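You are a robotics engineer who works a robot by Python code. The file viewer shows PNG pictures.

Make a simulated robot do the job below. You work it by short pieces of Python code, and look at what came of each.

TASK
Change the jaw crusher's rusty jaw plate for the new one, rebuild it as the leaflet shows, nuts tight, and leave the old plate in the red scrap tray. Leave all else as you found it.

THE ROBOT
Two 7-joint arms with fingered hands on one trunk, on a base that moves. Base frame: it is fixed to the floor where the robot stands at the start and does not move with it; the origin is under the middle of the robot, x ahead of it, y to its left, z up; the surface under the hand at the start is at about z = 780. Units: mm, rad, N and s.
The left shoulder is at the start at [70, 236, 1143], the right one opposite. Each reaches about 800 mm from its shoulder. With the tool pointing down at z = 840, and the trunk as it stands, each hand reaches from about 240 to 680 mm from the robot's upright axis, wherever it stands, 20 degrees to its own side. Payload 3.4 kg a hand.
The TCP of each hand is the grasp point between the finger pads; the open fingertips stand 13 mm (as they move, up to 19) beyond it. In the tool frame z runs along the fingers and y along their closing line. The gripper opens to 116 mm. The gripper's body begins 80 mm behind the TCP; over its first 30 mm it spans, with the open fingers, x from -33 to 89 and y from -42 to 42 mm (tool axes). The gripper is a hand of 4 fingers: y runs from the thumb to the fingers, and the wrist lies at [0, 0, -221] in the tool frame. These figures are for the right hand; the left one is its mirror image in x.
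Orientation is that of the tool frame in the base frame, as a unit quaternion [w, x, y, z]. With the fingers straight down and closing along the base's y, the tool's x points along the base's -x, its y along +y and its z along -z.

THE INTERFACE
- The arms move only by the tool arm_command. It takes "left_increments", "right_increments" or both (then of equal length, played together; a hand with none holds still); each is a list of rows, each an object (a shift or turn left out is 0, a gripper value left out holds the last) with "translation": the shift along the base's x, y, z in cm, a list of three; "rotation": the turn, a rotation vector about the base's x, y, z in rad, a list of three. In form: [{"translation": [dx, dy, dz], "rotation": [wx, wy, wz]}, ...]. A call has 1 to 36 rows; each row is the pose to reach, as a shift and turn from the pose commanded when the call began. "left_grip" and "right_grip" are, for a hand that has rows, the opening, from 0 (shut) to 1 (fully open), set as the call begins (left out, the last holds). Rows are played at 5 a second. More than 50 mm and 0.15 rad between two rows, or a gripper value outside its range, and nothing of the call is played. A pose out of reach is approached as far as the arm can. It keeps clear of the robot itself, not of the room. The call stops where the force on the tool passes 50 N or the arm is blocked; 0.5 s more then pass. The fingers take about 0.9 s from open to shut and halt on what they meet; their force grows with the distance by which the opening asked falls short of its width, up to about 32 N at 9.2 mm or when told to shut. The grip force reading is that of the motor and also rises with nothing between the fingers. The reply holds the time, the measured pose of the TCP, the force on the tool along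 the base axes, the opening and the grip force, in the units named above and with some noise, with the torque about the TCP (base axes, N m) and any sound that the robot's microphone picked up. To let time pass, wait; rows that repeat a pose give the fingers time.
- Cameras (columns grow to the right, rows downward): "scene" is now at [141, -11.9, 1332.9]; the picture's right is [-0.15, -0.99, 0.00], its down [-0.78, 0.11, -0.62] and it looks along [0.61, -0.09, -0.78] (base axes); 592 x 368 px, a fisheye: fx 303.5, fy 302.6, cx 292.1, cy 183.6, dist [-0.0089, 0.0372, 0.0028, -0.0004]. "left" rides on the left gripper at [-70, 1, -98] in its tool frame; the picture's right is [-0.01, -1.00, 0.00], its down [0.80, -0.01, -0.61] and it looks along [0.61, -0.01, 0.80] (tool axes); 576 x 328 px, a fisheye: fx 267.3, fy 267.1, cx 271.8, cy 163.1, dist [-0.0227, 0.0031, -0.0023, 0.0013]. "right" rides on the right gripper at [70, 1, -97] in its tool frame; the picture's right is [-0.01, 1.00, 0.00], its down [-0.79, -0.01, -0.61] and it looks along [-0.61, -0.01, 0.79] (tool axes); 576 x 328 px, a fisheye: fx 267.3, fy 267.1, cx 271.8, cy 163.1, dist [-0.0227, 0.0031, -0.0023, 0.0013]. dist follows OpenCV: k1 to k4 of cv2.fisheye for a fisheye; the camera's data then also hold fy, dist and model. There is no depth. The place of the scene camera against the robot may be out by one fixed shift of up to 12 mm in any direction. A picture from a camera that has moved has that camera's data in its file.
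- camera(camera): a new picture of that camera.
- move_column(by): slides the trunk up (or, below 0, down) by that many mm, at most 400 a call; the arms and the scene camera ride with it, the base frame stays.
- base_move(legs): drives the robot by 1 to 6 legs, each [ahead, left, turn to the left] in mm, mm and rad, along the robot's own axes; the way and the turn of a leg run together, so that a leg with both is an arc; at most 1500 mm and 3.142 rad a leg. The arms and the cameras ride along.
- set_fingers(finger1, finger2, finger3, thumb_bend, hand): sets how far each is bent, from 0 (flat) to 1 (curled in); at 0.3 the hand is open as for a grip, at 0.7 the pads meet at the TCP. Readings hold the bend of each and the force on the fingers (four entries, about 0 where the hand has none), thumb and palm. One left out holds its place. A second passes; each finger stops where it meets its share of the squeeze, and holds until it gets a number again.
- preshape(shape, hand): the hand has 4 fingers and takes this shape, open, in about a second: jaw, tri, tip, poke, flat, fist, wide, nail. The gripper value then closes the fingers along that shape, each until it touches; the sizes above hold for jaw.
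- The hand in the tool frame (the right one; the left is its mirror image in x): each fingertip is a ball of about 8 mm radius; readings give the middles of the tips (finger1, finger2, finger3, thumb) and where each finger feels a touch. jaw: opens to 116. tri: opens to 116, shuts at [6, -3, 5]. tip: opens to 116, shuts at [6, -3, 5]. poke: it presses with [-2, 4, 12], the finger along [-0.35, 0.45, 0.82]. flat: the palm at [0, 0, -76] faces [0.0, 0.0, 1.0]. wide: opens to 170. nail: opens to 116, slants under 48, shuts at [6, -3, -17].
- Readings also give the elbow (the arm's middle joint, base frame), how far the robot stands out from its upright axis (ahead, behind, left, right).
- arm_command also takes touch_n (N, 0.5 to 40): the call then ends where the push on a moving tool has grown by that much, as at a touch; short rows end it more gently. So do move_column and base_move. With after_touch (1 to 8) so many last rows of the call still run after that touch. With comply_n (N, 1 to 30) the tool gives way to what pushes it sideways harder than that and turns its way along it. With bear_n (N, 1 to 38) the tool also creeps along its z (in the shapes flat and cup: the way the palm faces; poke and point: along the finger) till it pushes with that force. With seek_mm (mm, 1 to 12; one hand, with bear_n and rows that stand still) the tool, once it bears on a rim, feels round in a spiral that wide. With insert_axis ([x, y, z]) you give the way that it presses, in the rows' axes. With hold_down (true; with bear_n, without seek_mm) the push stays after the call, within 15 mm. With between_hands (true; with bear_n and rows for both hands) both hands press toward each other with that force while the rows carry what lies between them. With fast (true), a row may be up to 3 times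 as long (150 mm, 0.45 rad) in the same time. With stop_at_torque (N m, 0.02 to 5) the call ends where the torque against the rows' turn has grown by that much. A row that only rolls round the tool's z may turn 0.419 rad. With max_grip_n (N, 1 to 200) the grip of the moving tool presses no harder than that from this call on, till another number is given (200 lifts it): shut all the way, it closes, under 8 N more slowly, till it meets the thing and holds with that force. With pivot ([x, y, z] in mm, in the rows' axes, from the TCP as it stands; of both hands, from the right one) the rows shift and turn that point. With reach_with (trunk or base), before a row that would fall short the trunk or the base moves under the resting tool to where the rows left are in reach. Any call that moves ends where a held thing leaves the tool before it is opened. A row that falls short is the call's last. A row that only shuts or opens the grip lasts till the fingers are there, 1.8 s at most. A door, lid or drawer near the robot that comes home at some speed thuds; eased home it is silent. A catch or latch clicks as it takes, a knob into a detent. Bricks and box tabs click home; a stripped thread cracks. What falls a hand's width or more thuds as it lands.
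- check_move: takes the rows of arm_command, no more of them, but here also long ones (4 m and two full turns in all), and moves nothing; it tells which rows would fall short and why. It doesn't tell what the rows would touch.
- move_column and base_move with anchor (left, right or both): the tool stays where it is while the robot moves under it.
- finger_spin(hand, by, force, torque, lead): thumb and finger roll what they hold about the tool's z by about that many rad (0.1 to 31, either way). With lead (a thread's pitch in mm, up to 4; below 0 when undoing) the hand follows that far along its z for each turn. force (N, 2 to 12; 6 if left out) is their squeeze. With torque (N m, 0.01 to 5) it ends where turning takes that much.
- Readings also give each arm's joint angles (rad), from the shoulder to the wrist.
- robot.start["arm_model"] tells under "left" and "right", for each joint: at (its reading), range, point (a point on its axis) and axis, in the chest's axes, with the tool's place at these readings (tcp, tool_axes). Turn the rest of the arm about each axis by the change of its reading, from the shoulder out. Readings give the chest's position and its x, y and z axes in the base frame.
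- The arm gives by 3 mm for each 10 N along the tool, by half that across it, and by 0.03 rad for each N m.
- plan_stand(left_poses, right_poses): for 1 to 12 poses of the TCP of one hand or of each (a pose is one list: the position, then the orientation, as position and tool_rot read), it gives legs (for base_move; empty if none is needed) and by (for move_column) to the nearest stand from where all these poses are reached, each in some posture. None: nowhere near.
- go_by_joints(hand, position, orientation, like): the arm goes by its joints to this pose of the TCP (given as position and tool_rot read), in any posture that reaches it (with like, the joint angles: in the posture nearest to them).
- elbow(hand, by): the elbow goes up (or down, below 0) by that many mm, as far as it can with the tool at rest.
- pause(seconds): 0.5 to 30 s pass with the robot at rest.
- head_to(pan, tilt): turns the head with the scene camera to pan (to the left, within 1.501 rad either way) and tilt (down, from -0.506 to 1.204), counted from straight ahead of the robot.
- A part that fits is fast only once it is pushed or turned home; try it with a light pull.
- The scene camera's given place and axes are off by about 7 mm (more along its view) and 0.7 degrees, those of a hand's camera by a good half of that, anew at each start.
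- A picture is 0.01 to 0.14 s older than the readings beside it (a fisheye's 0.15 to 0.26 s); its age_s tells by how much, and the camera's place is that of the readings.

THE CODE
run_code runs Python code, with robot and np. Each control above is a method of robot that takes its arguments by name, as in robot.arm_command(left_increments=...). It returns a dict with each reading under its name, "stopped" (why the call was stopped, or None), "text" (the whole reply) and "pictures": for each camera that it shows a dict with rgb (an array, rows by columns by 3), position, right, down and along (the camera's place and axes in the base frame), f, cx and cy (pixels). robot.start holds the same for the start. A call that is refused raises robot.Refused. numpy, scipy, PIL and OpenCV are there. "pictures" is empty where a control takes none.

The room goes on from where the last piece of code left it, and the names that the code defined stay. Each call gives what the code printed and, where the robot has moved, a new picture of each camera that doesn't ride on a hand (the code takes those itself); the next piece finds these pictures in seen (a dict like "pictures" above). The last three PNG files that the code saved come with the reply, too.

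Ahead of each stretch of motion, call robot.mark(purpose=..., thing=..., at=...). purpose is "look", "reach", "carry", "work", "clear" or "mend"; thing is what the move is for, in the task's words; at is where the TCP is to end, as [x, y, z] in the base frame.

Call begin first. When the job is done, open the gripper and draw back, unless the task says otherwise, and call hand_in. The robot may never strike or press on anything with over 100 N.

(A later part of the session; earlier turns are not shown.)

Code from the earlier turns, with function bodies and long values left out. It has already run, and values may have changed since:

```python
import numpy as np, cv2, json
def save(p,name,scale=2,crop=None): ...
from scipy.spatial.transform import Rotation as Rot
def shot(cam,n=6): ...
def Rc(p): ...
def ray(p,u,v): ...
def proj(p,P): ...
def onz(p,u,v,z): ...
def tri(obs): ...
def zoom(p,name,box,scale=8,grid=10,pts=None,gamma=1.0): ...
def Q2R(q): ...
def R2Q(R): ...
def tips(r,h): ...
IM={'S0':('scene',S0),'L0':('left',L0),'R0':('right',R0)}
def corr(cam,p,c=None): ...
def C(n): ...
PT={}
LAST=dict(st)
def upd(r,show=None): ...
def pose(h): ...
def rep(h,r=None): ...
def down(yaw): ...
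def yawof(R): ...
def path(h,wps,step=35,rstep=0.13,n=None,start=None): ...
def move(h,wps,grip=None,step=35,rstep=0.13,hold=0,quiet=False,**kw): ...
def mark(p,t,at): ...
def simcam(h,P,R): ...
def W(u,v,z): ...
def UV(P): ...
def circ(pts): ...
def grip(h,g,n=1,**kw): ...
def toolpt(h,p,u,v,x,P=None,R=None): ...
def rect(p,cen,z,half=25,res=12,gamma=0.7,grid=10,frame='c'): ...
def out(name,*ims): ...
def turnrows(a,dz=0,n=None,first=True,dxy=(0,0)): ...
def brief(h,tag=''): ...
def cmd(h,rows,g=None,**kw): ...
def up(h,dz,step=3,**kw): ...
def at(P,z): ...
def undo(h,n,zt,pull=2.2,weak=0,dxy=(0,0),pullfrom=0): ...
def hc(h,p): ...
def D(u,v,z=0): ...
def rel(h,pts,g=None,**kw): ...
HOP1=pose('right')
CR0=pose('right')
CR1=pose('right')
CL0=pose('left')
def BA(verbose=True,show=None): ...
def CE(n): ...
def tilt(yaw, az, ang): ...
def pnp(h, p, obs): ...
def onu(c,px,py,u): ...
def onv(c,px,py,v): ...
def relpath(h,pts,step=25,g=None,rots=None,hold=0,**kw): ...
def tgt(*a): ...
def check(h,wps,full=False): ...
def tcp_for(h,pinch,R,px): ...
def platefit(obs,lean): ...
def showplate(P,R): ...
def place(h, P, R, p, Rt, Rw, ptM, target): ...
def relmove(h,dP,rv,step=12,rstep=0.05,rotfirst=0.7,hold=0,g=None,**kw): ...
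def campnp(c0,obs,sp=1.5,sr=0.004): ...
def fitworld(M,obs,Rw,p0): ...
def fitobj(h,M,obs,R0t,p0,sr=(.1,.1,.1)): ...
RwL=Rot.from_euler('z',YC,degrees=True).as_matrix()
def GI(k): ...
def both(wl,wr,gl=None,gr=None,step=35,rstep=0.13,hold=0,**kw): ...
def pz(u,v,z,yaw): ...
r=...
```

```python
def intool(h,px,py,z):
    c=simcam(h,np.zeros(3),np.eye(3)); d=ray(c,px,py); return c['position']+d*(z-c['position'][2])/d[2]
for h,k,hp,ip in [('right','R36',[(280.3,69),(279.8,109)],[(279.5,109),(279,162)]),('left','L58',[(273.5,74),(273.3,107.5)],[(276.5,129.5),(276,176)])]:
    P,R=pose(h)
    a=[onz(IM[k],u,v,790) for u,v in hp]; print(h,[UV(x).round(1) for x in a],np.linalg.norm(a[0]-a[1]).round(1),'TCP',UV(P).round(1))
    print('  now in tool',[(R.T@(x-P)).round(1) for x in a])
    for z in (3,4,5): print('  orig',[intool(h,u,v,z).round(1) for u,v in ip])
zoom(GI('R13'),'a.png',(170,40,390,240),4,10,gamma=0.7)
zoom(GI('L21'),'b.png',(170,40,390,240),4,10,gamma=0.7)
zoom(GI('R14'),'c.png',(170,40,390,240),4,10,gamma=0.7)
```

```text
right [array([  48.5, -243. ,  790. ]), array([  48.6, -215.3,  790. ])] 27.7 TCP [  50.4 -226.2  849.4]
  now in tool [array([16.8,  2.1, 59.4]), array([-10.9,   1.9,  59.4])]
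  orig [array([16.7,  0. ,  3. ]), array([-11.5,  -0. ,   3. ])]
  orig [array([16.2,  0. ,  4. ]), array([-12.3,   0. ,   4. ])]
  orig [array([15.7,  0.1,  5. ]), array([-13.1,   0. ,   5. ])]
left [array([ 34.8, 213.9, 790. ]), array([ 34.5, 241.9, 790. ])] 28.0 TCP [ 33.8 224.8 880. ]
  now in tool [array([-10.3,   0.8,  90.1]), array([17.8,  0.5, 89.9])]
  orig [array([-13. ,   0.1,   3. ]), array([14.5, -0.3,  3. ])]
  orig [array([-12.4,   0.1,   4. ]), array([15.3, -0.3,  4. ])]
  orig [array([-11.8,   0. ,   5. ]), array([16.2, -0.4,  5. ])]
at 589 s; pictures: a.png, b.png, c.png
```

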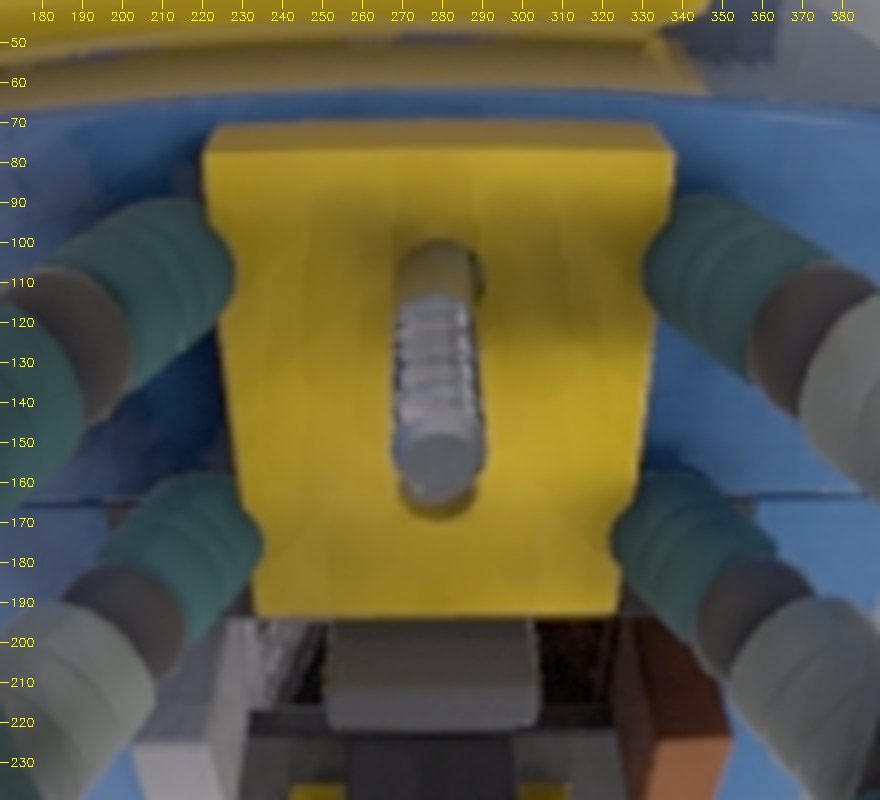

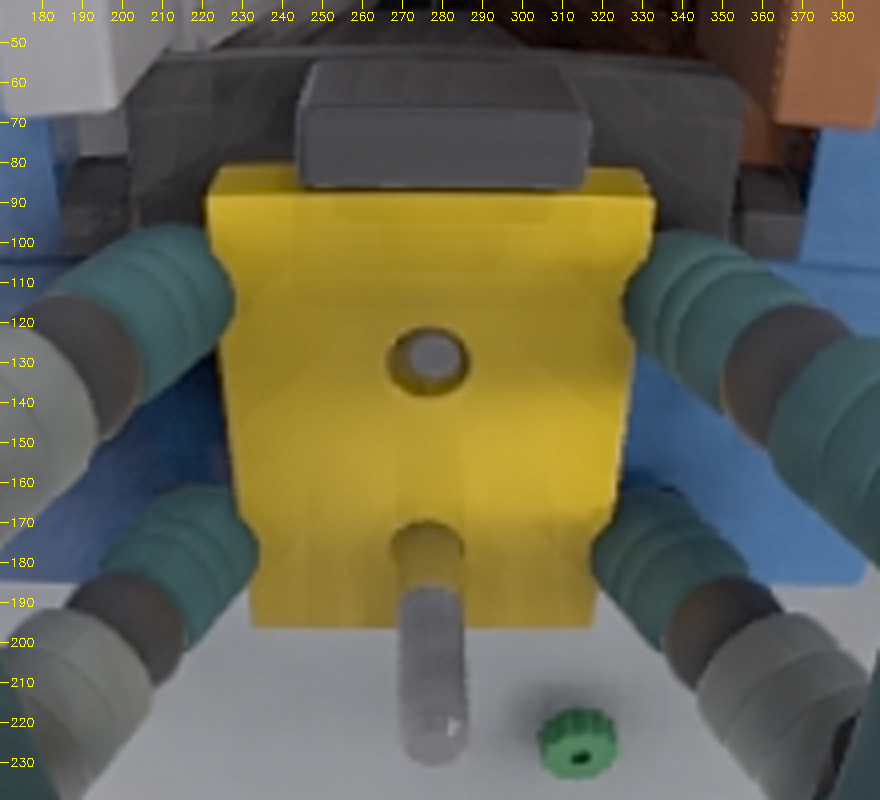

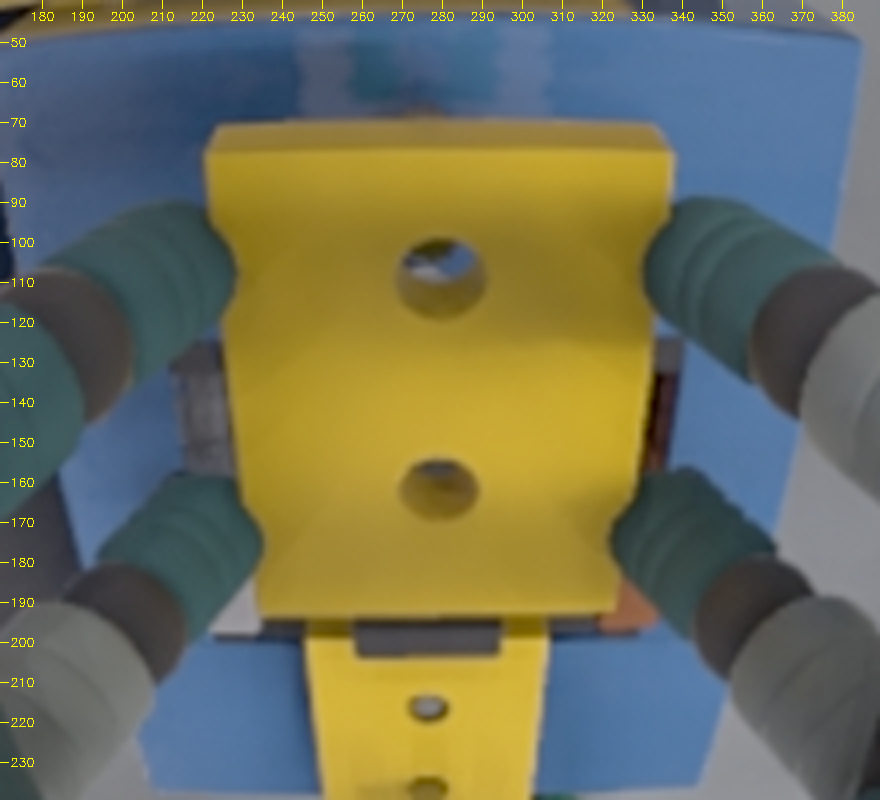

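```python
PL,_=pose('left');PR,_=pose('right')
tl=at(PL+D(0.6,2.3),794.6);tr=at(PR+D(-2,-0.6),793.9)
mark('reach','yellow clamps',tr)
r=both([(at(tl,815),down(-101)),(tl,None)],[(at(tr,812),down(79)),(tr,None)],step=14,hold=1)
r=upd(robot.arm_command(left_increments=[{'translation':[0,0,0]}],right_increments=[{'translation':[0,0,0]}],left_grip=0.25,right_grip=0.25,max_grip_n=14));brief('left');brief('right')
IM['R37']=hc('right',shot('right',6));IM['L59']=hc('left',shot('left',6))
zoom(IM['R37'],'a.png',(170,40,390,240),4,10,gamma=0.7)
zoom(IM['L59'],'b.png',(170,40,390,240),4,10,gamma=0.7)
```

```text
L t 590.8 None [495.1 345.4 792.9] yaw -101.0 F [0.1, -0.2, 0.1] T [0.01, -0.01, 0.0] gap 63.0 [0.0, 0.0, 0.0, 0.0, 0.0, 0.0]
R t 590.8 None [ 417.7 -102.4  795.9] yaw 78.6 F [0.1, -0.8, -0.2] T [-0.02, -0.01, 0.0] gap 64.3 [0.1, 0.0, 0.0, 0.0, 0.1, 0.0]
 t 592.4 None [495.1 345.4 792.6] yaw -101.0 F [-0.4, 0.4, 0.0] T [0.01, -0.04, 0.0] gap 43.2 [11.8, 11.5, 11.1, 0.0, 12.5, 0.0]
 t 592.4 None [ 417.8 -102.6  795.4] yaw 78.6 F [-0.6, 0.1, 0.5] T [-0.04, 0.0, 0.01] gap 43.4 [11.8, 11.3, 11.1, 0.0, 11.9, 0.0]
at 592 s; pictures: scene, a.png, b.png
```

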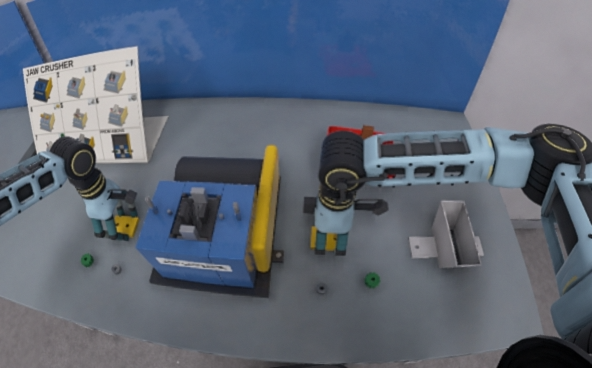

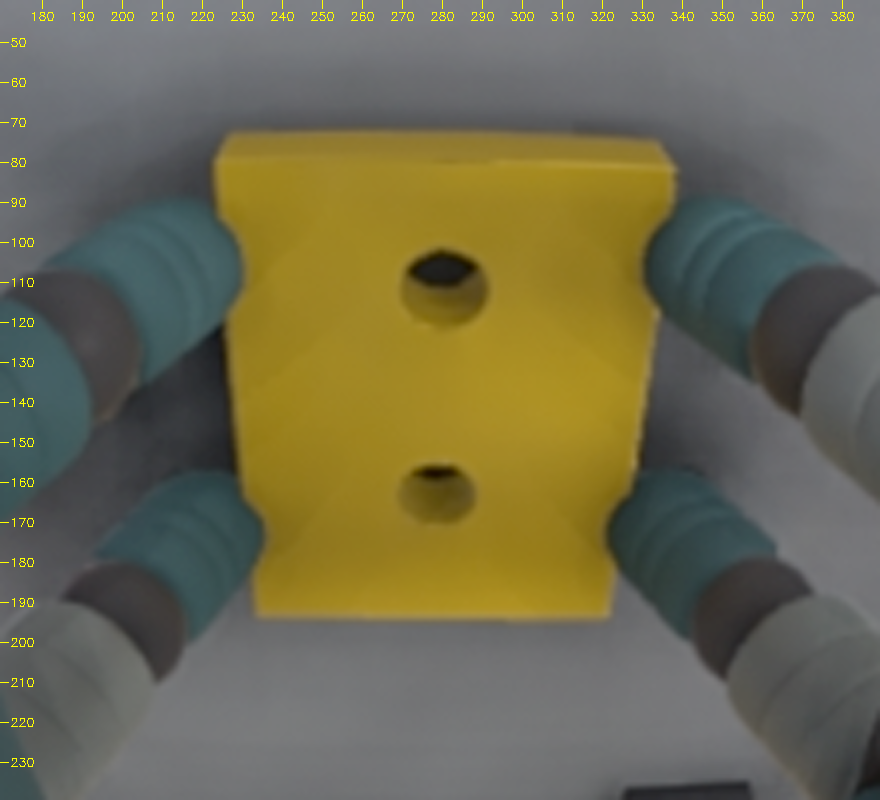

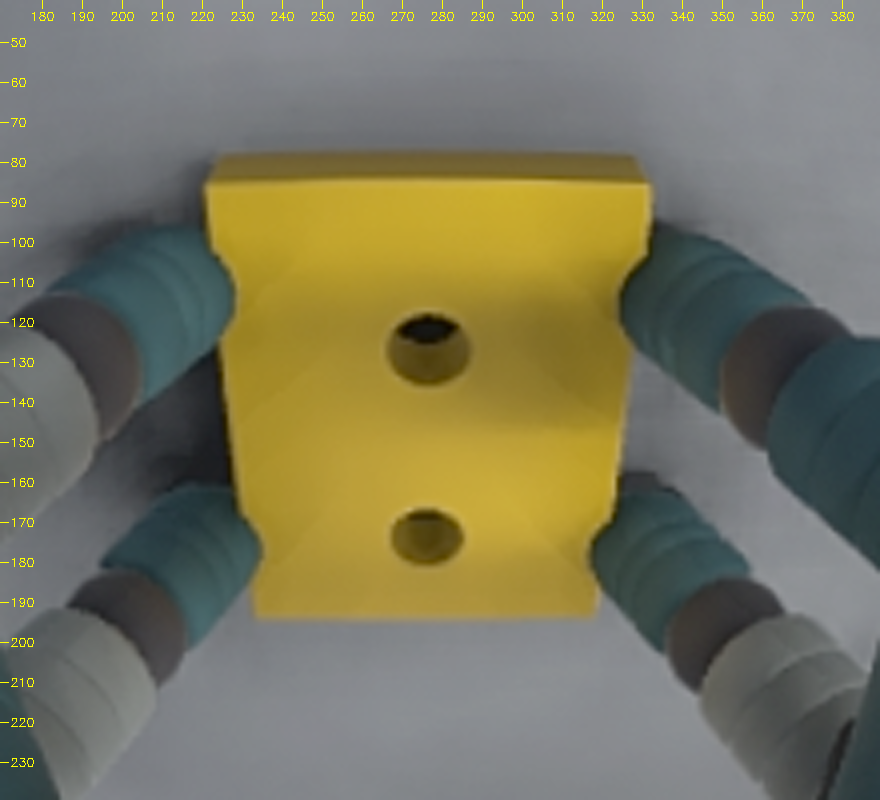

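```python
print(LAST['left_touch'],LAST['right_touch'],LAST['right_fingertips'])
PL,_=pose('left');PR,_=pose('right')
mark('carry','yellow clamps',CR0[0])
r=both([(at(PL,803),None),(at(PL,825),None)],[(at(PR,805),None),(at(PR,827),None)],step=8)
print(LAST['left_touch'],LAST['right_touch'])
if r['right_contact_force'][2]<-1 and r['left_contact_force'][2]<-1:
    r=both([(W(33,228,900),None),(W(20,225,985),None)],[(W(45,-215,930),down(79)),(W(25,-150,990),None),(at(CR0[0],984),None)],step=28,hold=2)
IM['R38']=hc('right',shot('right',8));IM['S60']=corr('scene',shot('scene',8))
zoom(IM['R38'],'a.png',(170,20,390,240),4,10,gamma=0.7)
zoom(IM['S60'],'b.png',(170,140,290,260),8,10,gamma=0.7)
```

```text
[[-18.7, 24.3, 5.1], [17.3, 24.1, 4.8], [19.0, -23.9, 4.3], [-17.6, -24.3, 4.0]] [[18.6, 24.0, 5.1], [-17.7, 23.4, 3.9], [-17.9, -25.0, 5.4], [18.2, -24.2, 4.8]] [[19.4, 28.9, 5.2], [-19.0, 28.9, 4.5], [-19.1, -29.7, 4.8], [19.0, -29.1, 3.6]]
L t 593.9 None [494.6 344.9 826.8] yaw -101.0 F [0.1, -0.2, -1.9] T [0.02, -0.03, 0.0] gap 43.2 [11.9, 11.5, 10.9, 0.1, 12.6, 0.1]
R t 593.9 None [ 419.2 -102.4  827.9] yaw 78.6 F [0.3, 0.1, -2.4] T [-0.01, 0.05, -0.03] gap 43.4 [11.5, 11.3, 11.2, 0.0, 11.5, 0.1]
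[[-19.3, 23.5, 5.4], [17.2, 24.4, 5.2], [19.1, -23.0, 3.9], [-18.1, -24.6, 3.6]] [[19.3, 23.5, 5.3], [-18.6, 23.4, 5.7], [-18.6, -24.7, 5.6], [19.2, -24.5, 5.4]]
L t 597.3 None [477.4 346.9 985.2] yaw -101.0 F [-0.2, -0.4, -1.1] T [-0.03, 0.01, 0.0] gap 43.2 [12.0, 11.5, 10.8, 0.0, 12.6, 0.0]
R t 597.3 None [403.9  75.6 982.1] yaw 79.0 F [-0.2, 0.5, -2.1] T [0.02, -0.02, -0.03] gap 43.4 [10.8, 11.3, 11.0, 0.0, 10.9, 0.0]
at 597 s; pictures: scene, a.png, b.png
```

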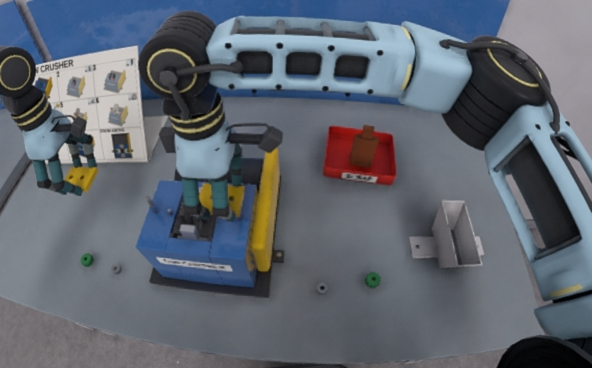

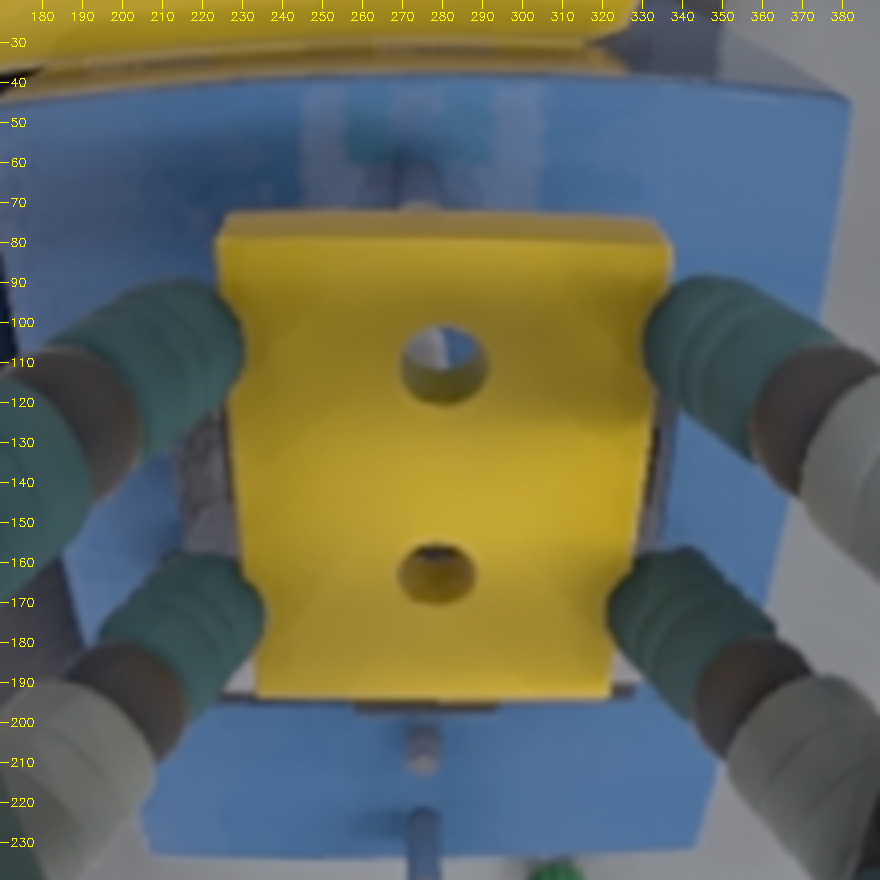

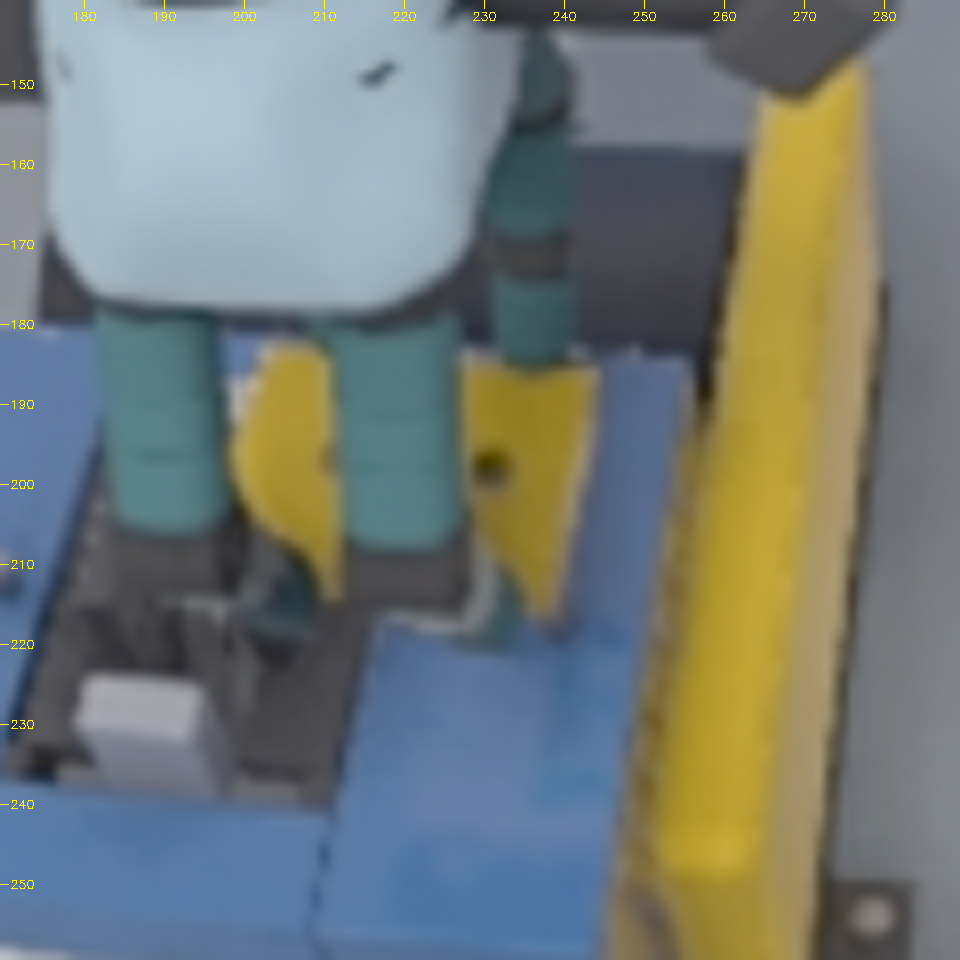

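```python
zoom(IM['R38'],'a.png',(250,55,310,135),11,5,gamma=0.7)
zoom(IM['R38'],'b.png',(195,185,355,265),7,10,gamma=0.7,pts=[proj(IM['R38'],PT[k]) for k in ['dowL','nutL','blueFL','blueNL']])
zoom(IM['R38'],'c.png',(140,25,400,105),4,10,gamma=0.7)
```

```text
at 597 s; pictures: a.png, b.png, c.png
```

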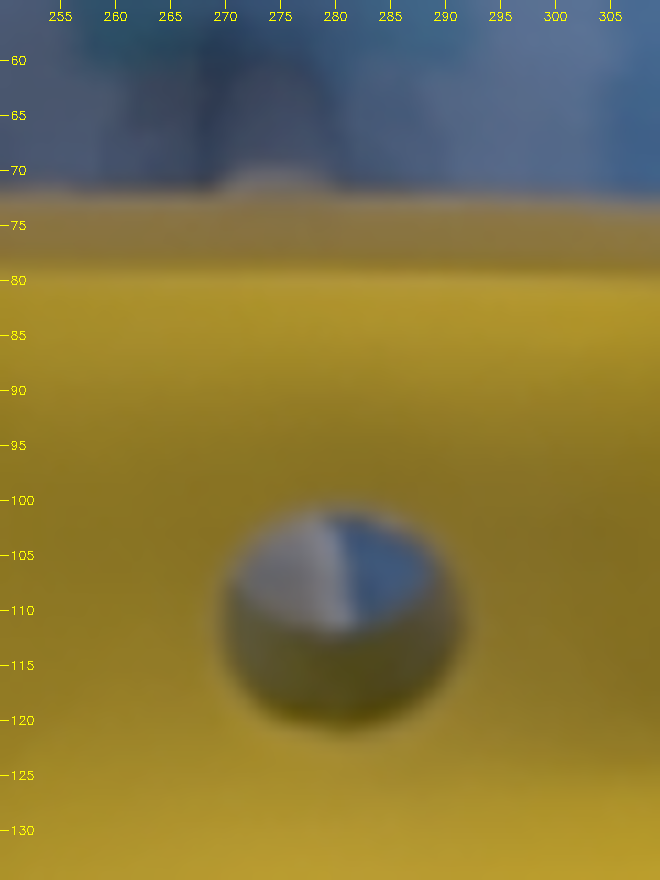

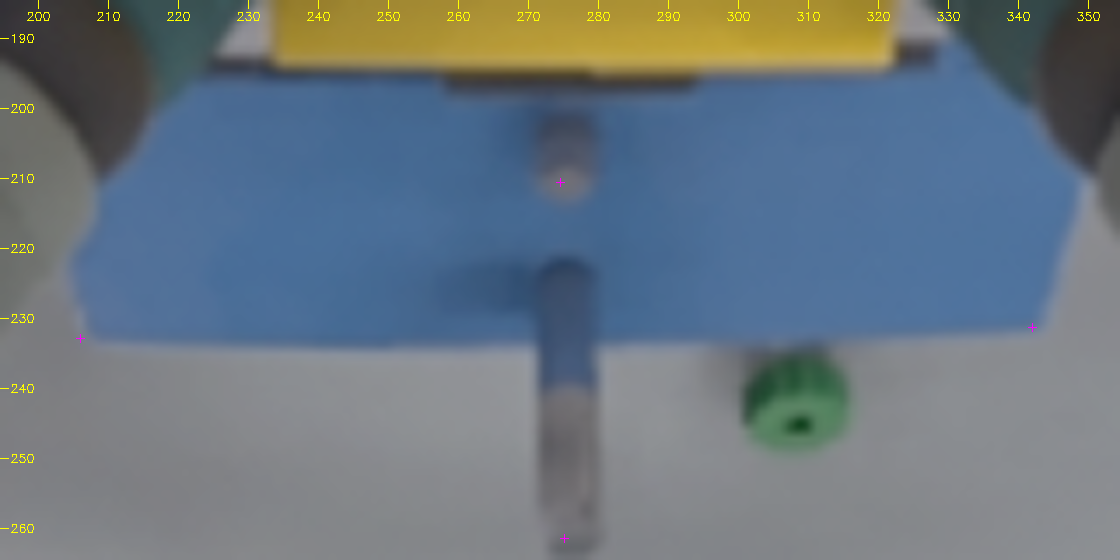

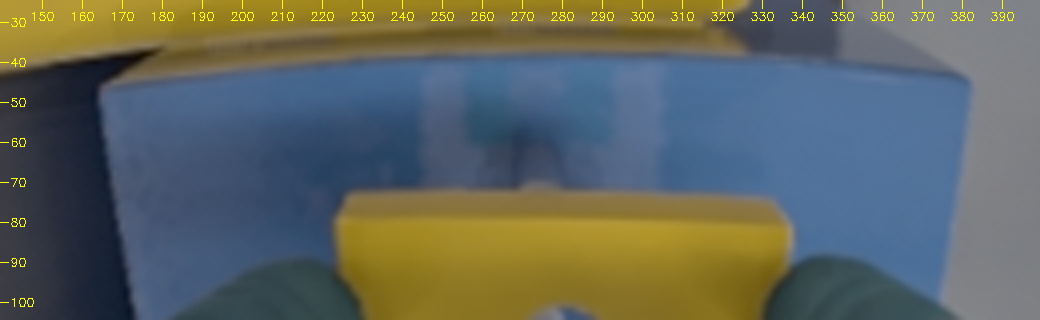

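```python
PT['blueNR']=W(-68.5,-91.3,919.3);PT['blueFR']=W(69.3,-91.3,919.3)
PT['studRb']=W(0.4,-73.5-4,919.3);PT['studLb']=W(0,74.4-4,919.3)
print(UV(onz(IM['R38'],382.3,44,919.3)),UV(onz(IM['R38'],164.3,46.5,919.3)))
Pt,Rt_=pnp('right',IM['R38'],[('dowL',275.2,211),('nutL',276.3,261.7),('blueFL',207,233),('blueNL',343,231),('blueNR',382.3,44),('blueFR',164.3,46.5),('studRb',274.3,69.7),('studLb',275.3,221.2)])
cr=simcam('right',Pt,Rt_);print(UV(Pt))
def circ(c,cen,r,n=16): return [proj(c,cen+r*np.array([np.cos(t),np.sin(t),0])) for t in np.linspace(0,2*np.pi,n,endpoint=False)]
zoom(IM['R38'],'a.png',(250,55,310,135),11,5,gamma=0.7,pts=circ(cr,W(0.4,-73.5,962.5),4)+circ(cr,W(0.4,-73.5,919.3),4)+circ(cr,W(0.1,-45.5,919.3),3.5)+circ(cr,W(0.1,-45.5,928.7),3))
KM={'oF':(24,-31.5,0),'oN':(-24,-31.5,0),'iF':(24,32.5,0),'iN':(-24,32.5,0),'hs':(0,-16,0),'hd':(0,12,0),'hsb':(0,-16,-10),'hdb':(0,12,-10)}
pw,Rw=fitworld(KM,[(cr,'oF',223.5,79.3),(cr,'oN',337.5,81.3),(cr,'iF',233.5,193.8),(cr,'iN',322,194.5),(cr,'hs',280.6,111),(cr,'hd',278.8,163)],RwL,W(0,-57,978))
print(np.degrees(Rot.from_matrix(RwL.T@Rw).as_rotvec()))
```

```text
[-69.1 -91.3 919.3] [ 68.9 -90.8 919.3]
res [ 0.4  0.7 -0.1  0.2  0.5  0.5 -0.7  0.6 -0.3  3.3  0.4  2.9 -0.3 -7.1
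  0.1 -0.4] d [ 0.1 -2.9 -0.1] [ 0.5 -0.  -0.1]
[ -1.  -57.9 982. ]
fit res [ 0.2 -0.5  0.1 -0.6  0.4 -0.2 -0.4 -0.2 -0.3  0.8  0.1  0.6]
{'oF': [22.2, -87.4, 974.5], 'oN': [-25.8, -86.5, 975.1], 'iF': [23.4, -23.4, 977.3], 'iN': [-24.6, -22.5, 977.9], 'hs': [-1.5, -71.4, 975.5], 'hd': [-1.0, -43.5, 976.7], 'hsb': [-1.6, -71.0, 965.5], 'hdb': [-1.1, -43.0, 966.7]}
[ 2.5  0.7 -1.1]
at 597 s; pictures: a.png
```

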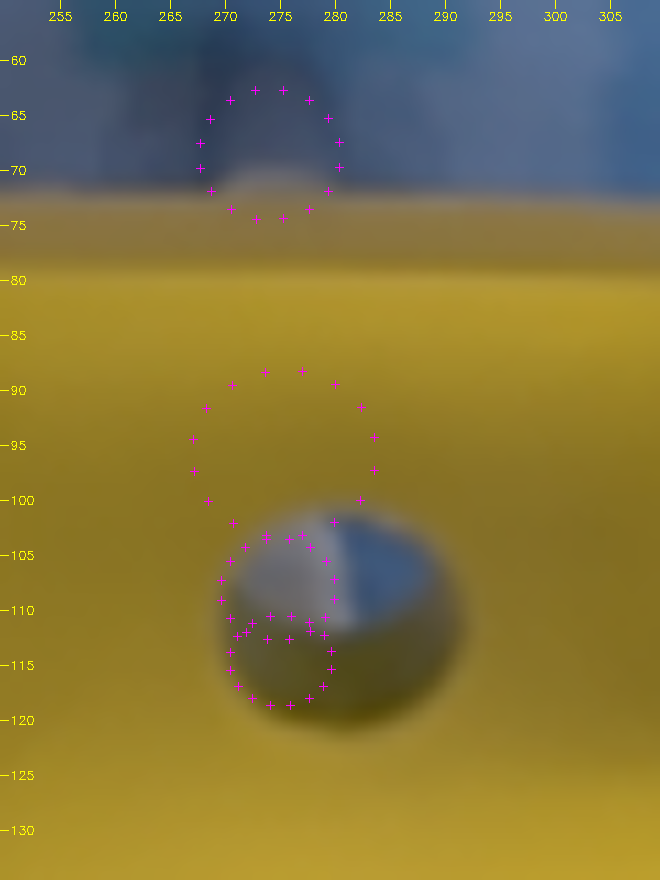

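```python
Pt,Rt_=pnp('right',IM['R38'],[('dowL',275.2,211),('nutL',276.3,261.7),('blueFL',207,233),('blueNL',343,231),('blueNR',382.3,44),('blueFR',164.3,46.5),('studLb',275.3,221.2)])
cr=simcam('right',Pt,Rt_);print(UV(Pt))
zoom(IM['R38'],'a.png',(250,45,310,135),11,5,gamma=0.7,pts=circ(cr,W(0.4,-73.5,962.5),4)+circ(cr,W(0.4,-73.5,919.3),4)+circ(cr,W(0.1,-45.5,919.3),3.5)+circ(cr,W(0.1,-45.5,928.7),3))
pw,Rw=fitworld(KM,[(cr,'oF',223.5,79.3),(cr,'oN',337.5,81.3),(cr,'iF',233.5,193.8),(cr,'iN',322,194.5),(cr,'hs',280.6,111),(cr,'hd',278.8,163)],RwL,W(0,-57,978))
print(np.degrees(Rot.from_matrix(RwL.T@Rw).as_rotvec()))
# same fit on the as-found picture (tool frame) for reference
c0=simcam('right',W(0,-57.3,933.3),down(79))
fitworld(KM,[(c0,'oF',220.5,78),(c0,'oN',338,77.5),(c0,'iF',233,193.5),(c0,'iN',323.5,193),(c0,'hs',279.5,109),(c0,'hd',279,162)],RwL,W(0,-57,929))
print(UV(onz(c0,279,154.5,962.5)))
```

```text
res [ 0.4 -0.1 -0.1  0.  -0.1  0.3 -0.1  0.5 -0.   0.2 -0.1 -0.1  0.1 -0.8] d [ 0.5 -0.3 -0.3] [ 0.   0.  -0.1]
[ -1.1 -55.3 981.8]
fit res [ 0.2 -0.5  0.1 -0.6  0.4 -0.2 -0.4 -0.2 -0.3  0.8  0.1  0.6]
{'oF': [22.1, -84.8, 974.6], 'oN': [-25.9, -83.9, 975.2], 'iF': [23.3, -20.9, 976.8], 'iN': [-24.6, -20.0, 977.4], 'hs': [-1.6, -68.9, 975.4], 'hd': [-1.1, -40.9, 976.4], 'hsb': [-1.7, -68.5, 965.4], 'hdb': [-1.2, -40.6, 966.4]}
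[ 2.   0.7 -1.1]
fit res [-0.  -0.8 -0.  -0.4  0.7 -0.  -0.5 -0.3 -0.1  0.9 -0.1  0.5]
{'oF': [24.0, -88.6, 929.2], 'oN': [-24.0, -88.6, 929.1], 'iF': [24.1, -24.7, 930.2], 'iN': [-23.9, -24.6, 930.2], 'hs': [-0.0, -73.1, 929.4], 'hd': [0.0, -45.1, 929.8], 'hsb': [-0.0, -73.0, 919.4], 'hdb': [0.0, -45.0, 919.8]}
[  1.  -73.5 962.5]
at 597 s; pictures: a.png
```

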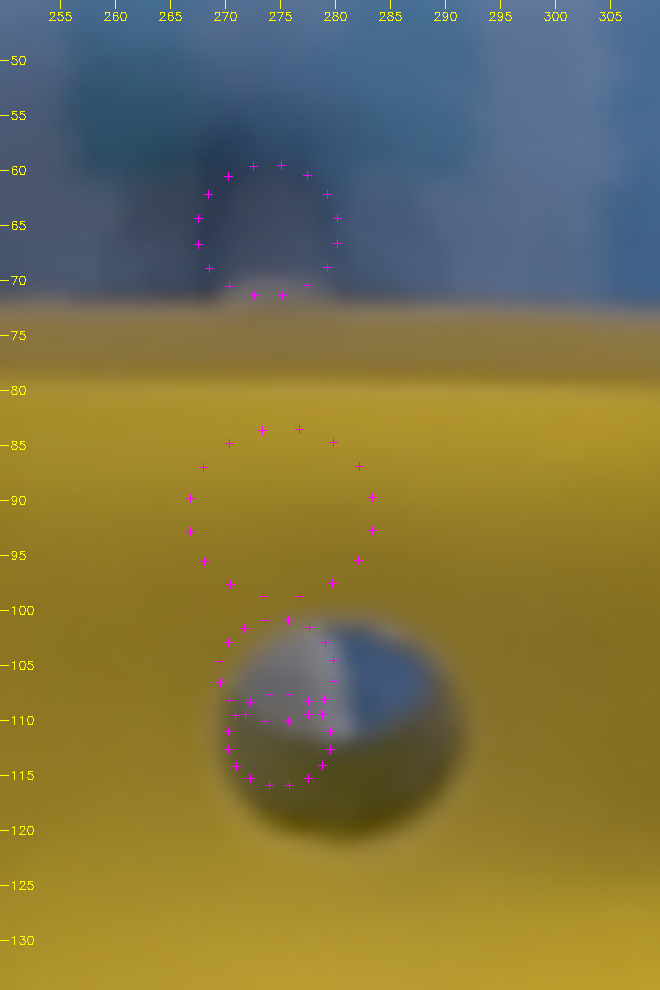

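```python
def rows_rv(pts,rv,nr=2):
    return [{'translation':(np.array(p)/10).tolist(),'rotation':(np.array(rv)*min(1,(i+1)/nr)).tolist()} for i,p in enumerate(pts)]
rv=RwL@np.radians([-1.2,-0.6,1.1])
d=D(1.8,-4.5)
pts=[d*0.6+[0,0,0],d+[0,0,-1],d+[0,0,-2.5],d+[0,0,-4.5]]+[d+[0,0,-z] for z in (7,10,14,19,24,29,33,36,39,42,45,47.5,49.5)]
r=cmd('right',rows_rv(pts,rv),touch_n=4);brief('right');print(UV(pose('right')[0]))
IM['R39']=hc('right',shot('right',6))
zoom(IM['R39'],'a.png',(170,40,390,240),4,10,gamma=0.7)
```

```text
t 599.2 stopped in row 7 (right hand): the force on the tool changed by as much as was asked; the commanded pose now lies on the row's line, as far along as the tool got [405.1  69.7 977.4] yaw 80.2 F [-0.4, -0.2, 1.4] T [0.02, 0.02, 0.0] gap 43.6 [12.2, 11.7, 11.8, 0.0, 12.0, 0.0]
[  0.7 -60.6 977.4]
at 599 s; pictures: scene, a.png
```

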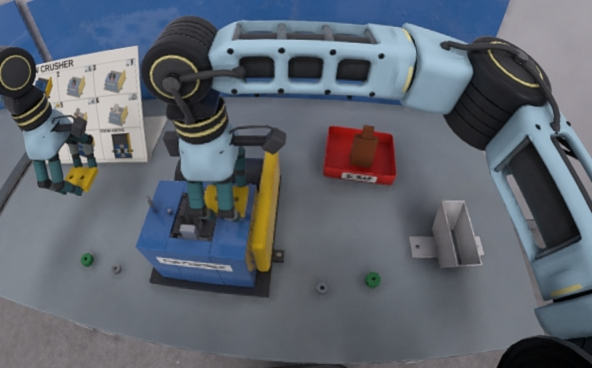

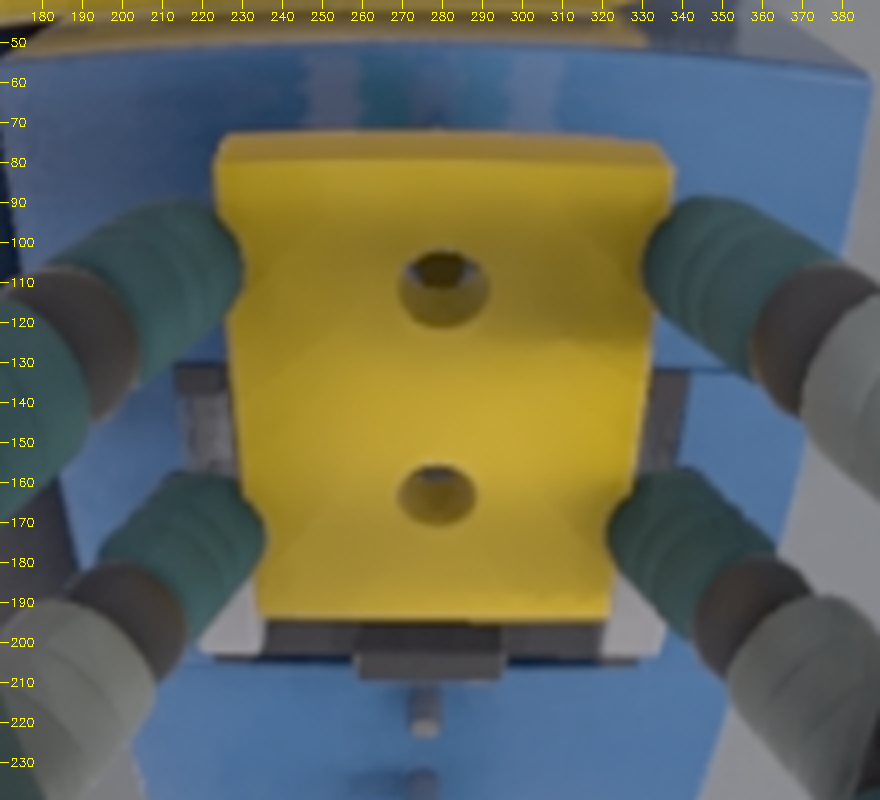

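```python
zoom(IM['R39'],'a.png',(260,92,300,128),24,5,gamma=0.6)
zoom(IM['R39'],'b.png',(150,40,400,290),4,10,gamma=0.7,pts=[proj(IM['R39'],PT[k]) for k in ['dowL','nutL','blueFL','blueNL','blueNR','blueFR','studLb']])
```

```text
at 599 s; pictures: a.png, b.png
```

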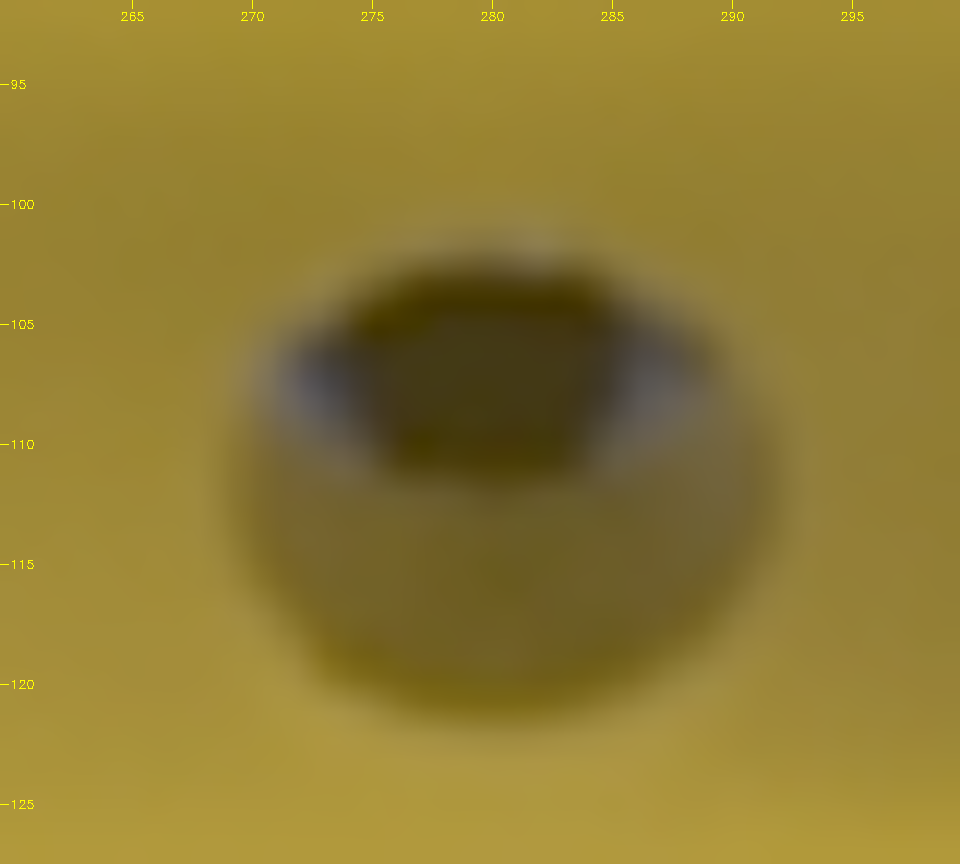

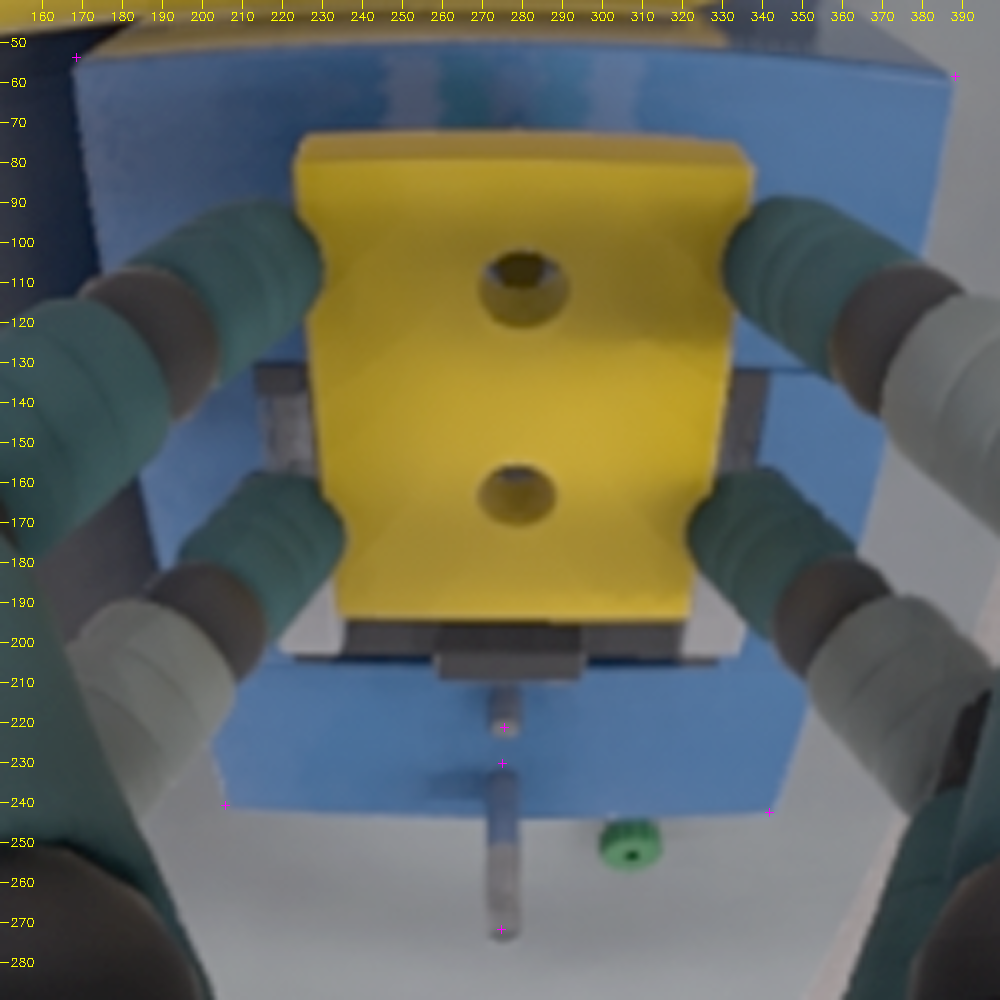

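```python
zoom(IM['R39'],'b.png',(160,40,185,70),16,5,gamma=0.7)
zoom(IM['R39'],'c.png',(375,45,400,75),16,5,gamma=0.7)
Pt,Rt_=pnp('right',IM['R39'],[('dowL',275.3,221.5),('nutL',275.3,272.2),('blueFL',206,241),('blueNL',342.5,243),('blueNR',387.5,58.7),('blueFR',167.8,55.7),('studLb',275.2,231.5)])
cr=simcam('right',Pt,Rt_);print(UV(Pt))
pw,Rw=fitworld(KM,[(cr,'oF',222.8,80),(cr,'oN',338,82),(cr,'iF',233.5,194),(cr,'iN',321.8,194.7),(cr,'hs',280.4,111.7),(cr,'hd',278.7,163.3)],RwL,W(0,-57,978))
print(np.degrees(Rot.from_matrix(RwL.T@Rw).as_rotvec()))
zoom(IM['R39'],'a.png',(260,92,300,128),24,5,gamma=0.6,pts=circ(cr,W(0.4,-73.5,962.5),3)+circ(cr,pw+Rw@np.array(KM['hsb']),4.75))
```

```text
res [ 0.3  0.4 -0.3  0.1  0.3  0.4 -0.4 -0.1  0.   0.1  0.1 -0.4 -0.1 -0.7] d [-0.6 -0.5 -0.1] [ 0.   0.  -0.3]
[  0.2 -61.2 977.3]
fit res [ 0.3 -0.5 -0.  -0.6  0.2 -0.3 -0.2 -0.3 -0.3  0.9  0.   0.7]
{'oF': [24.1, -90.5, 972.0], 'oN': [-23.9, -90.5, 971.9], 'iF': [24.1, -26.5, 972.1], 'iN': [-23.9, -26.5, 971.9], 'hs': [0.1, -75.0, 972.0], 'hd': [0.1, -47.0, 972.0], 'hsb': [0.1, -75.0, 962.0], 'hdb': [0.1, -47.0, 962.0]}
[ 0.1 -0.2  0. ]
at 599 s; pictures: b.png, c.png, a.png
```

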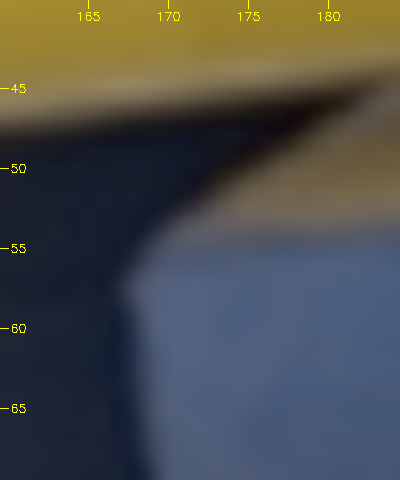

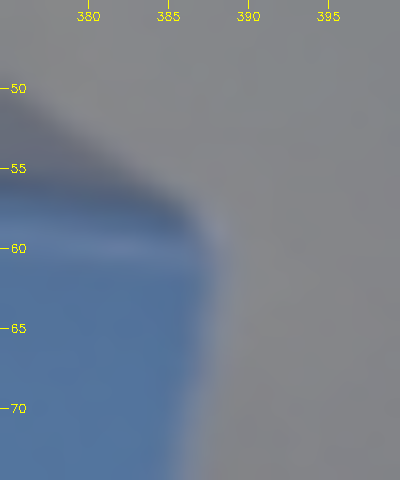

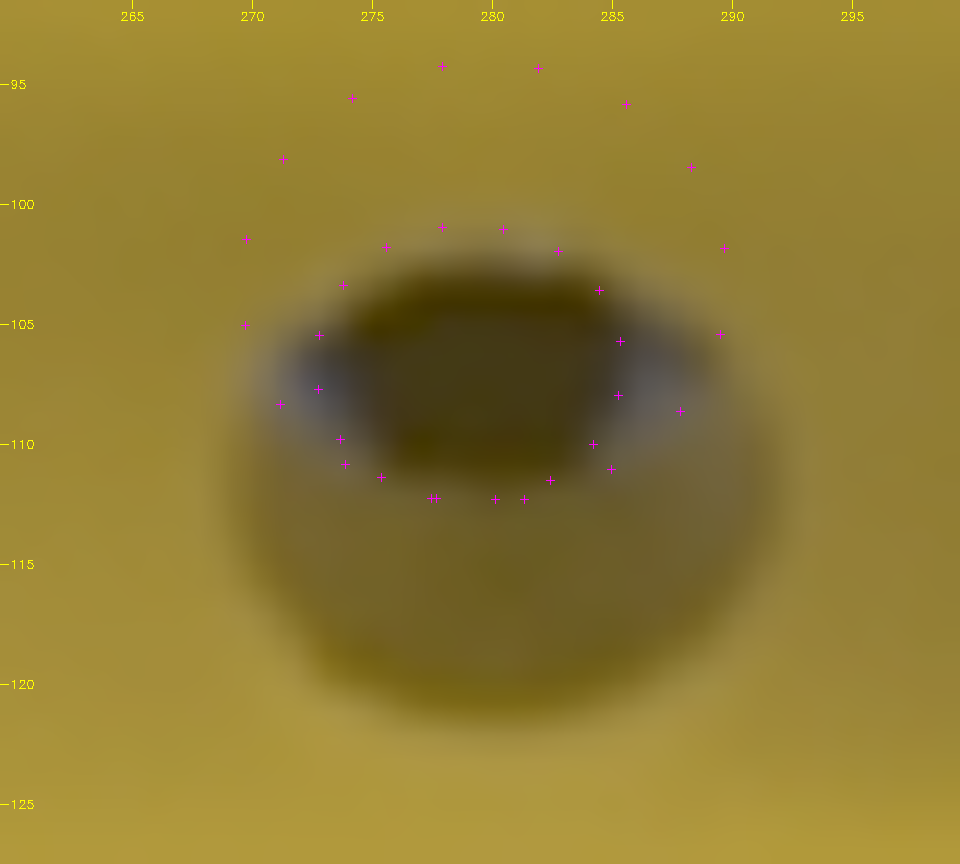

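```python
d=D(0,1.6)
pts=[d*0.7+[0,0,1.2],d+[0,0,1],d+[0,0,-1],d+[0,0,-3]]+[d+[0,0,-z] for z in (6,10,15,20,25,29,32,35,38,41,43.5,45.5)]
r=rel('right',pts,touch_n=6);print(UV(pose('right')[0]))
IM['R40']=hc('right',shot('right',6))
zoom(IM['R40'],'a.png',(170,40,390,240),4,10,gamma=0.7)
```

```text
t 603.3 stopped in row 16 (right hand): the force on the tool changed by as much as was asked; the commanded pose now lies on the row's line, as far along as the tool got [404.   72.4 933.5] yaw 80.2 F [-0.2, -0.3, 1.4] T [-0.05, 0.02, -0.03] gap 43.6 [12.0, 12.3, 11.9, 0.0, 12.0, 0.0]
[ -0.9 -58.1 933.5]
at 603 s; pictures: scene, a.png
```

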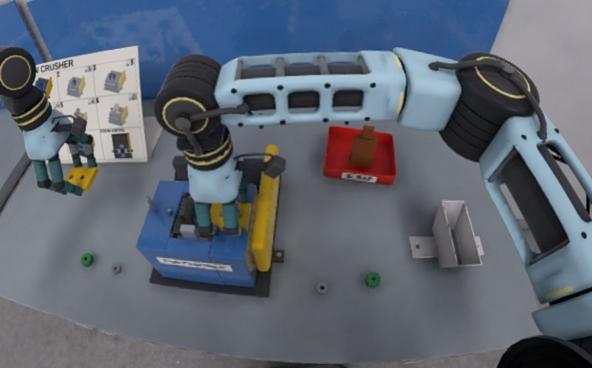

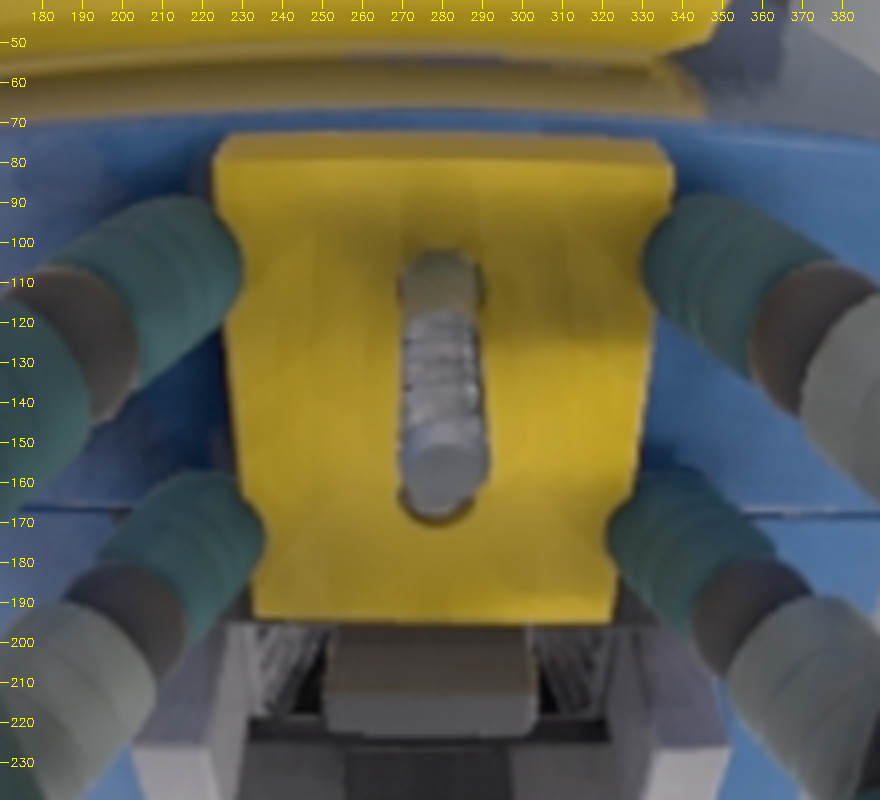

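```python
mark('clear','right yellow clamp',W(0,-60,985))
r=rel('right',[[0,0,0]],g=0.55)
r=rel('right',[[0,0,8],[0,0,25],D(0,-4,50)])
mark('carry','left yellow clamp',CL0[0])
r=both([(W(8,140,988),None),(W(0,58.5,983),down(-101))],[(W(5,-170,1000),down(100)),(W(18,-400,960),down(155)),(at(HOP1[0],895),down(169))],gr=0.66,step=36,hold=1)
IM['L60']=hc('left',shot('left',8));IM['R41']=hc('right',shot('right',6))
zoom(IM['L60'],'a.png',(130,0,430,260),4,10,gamma=0.7,pts=[proj(IM['L60'],PT[k]) for k in ['dowL','nutL','blueFL','blueNL','chFL','chNL','gFL','gNL','clFO','clNO','clFI','clNI']])
zoom(IM['R41'],'b.png',(0,0,576,328),2,40,gamma=0.7)
```

```text
t 604.5 None [404.   72.5 933.4] yaw 80.1 F [0.2, 0.4, -0.1] T [0.0, -0.01, 0.02] gap 63.1 [0.0, 0.0, 0.1, 0.0, 0.0, 0.0]
 t 605.7 None [404.3  67.6 985.5] yaw 80.1 F [0.4, 0.7, 1.1] T [-0.04, -0.01, -0.03] gap 63.1 [0.0, 0.0, 0.1, 0.0, 0.1, 0.0]
L t 609.9 None [426.7 185.6 983.3] yaw -101.0 F [-0.5, 0.4, -1.9] T [0.0, 0.02, 0.04] gap 42.8 [11.7, 12.6, 12.3, 0.0, 12.0, 0.1]
R t 609.9 None [ 342.5 -357.2  894.4] yaw 169.3 F [0.7, 0.1, -0.6] T [0.02, 0.02, 0.01] gap 75.2 [0.0, 0.0, 0.0, 0.1, 0.0, 0.1]
at 610 s; pictures: scene, a.png, b.png
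```

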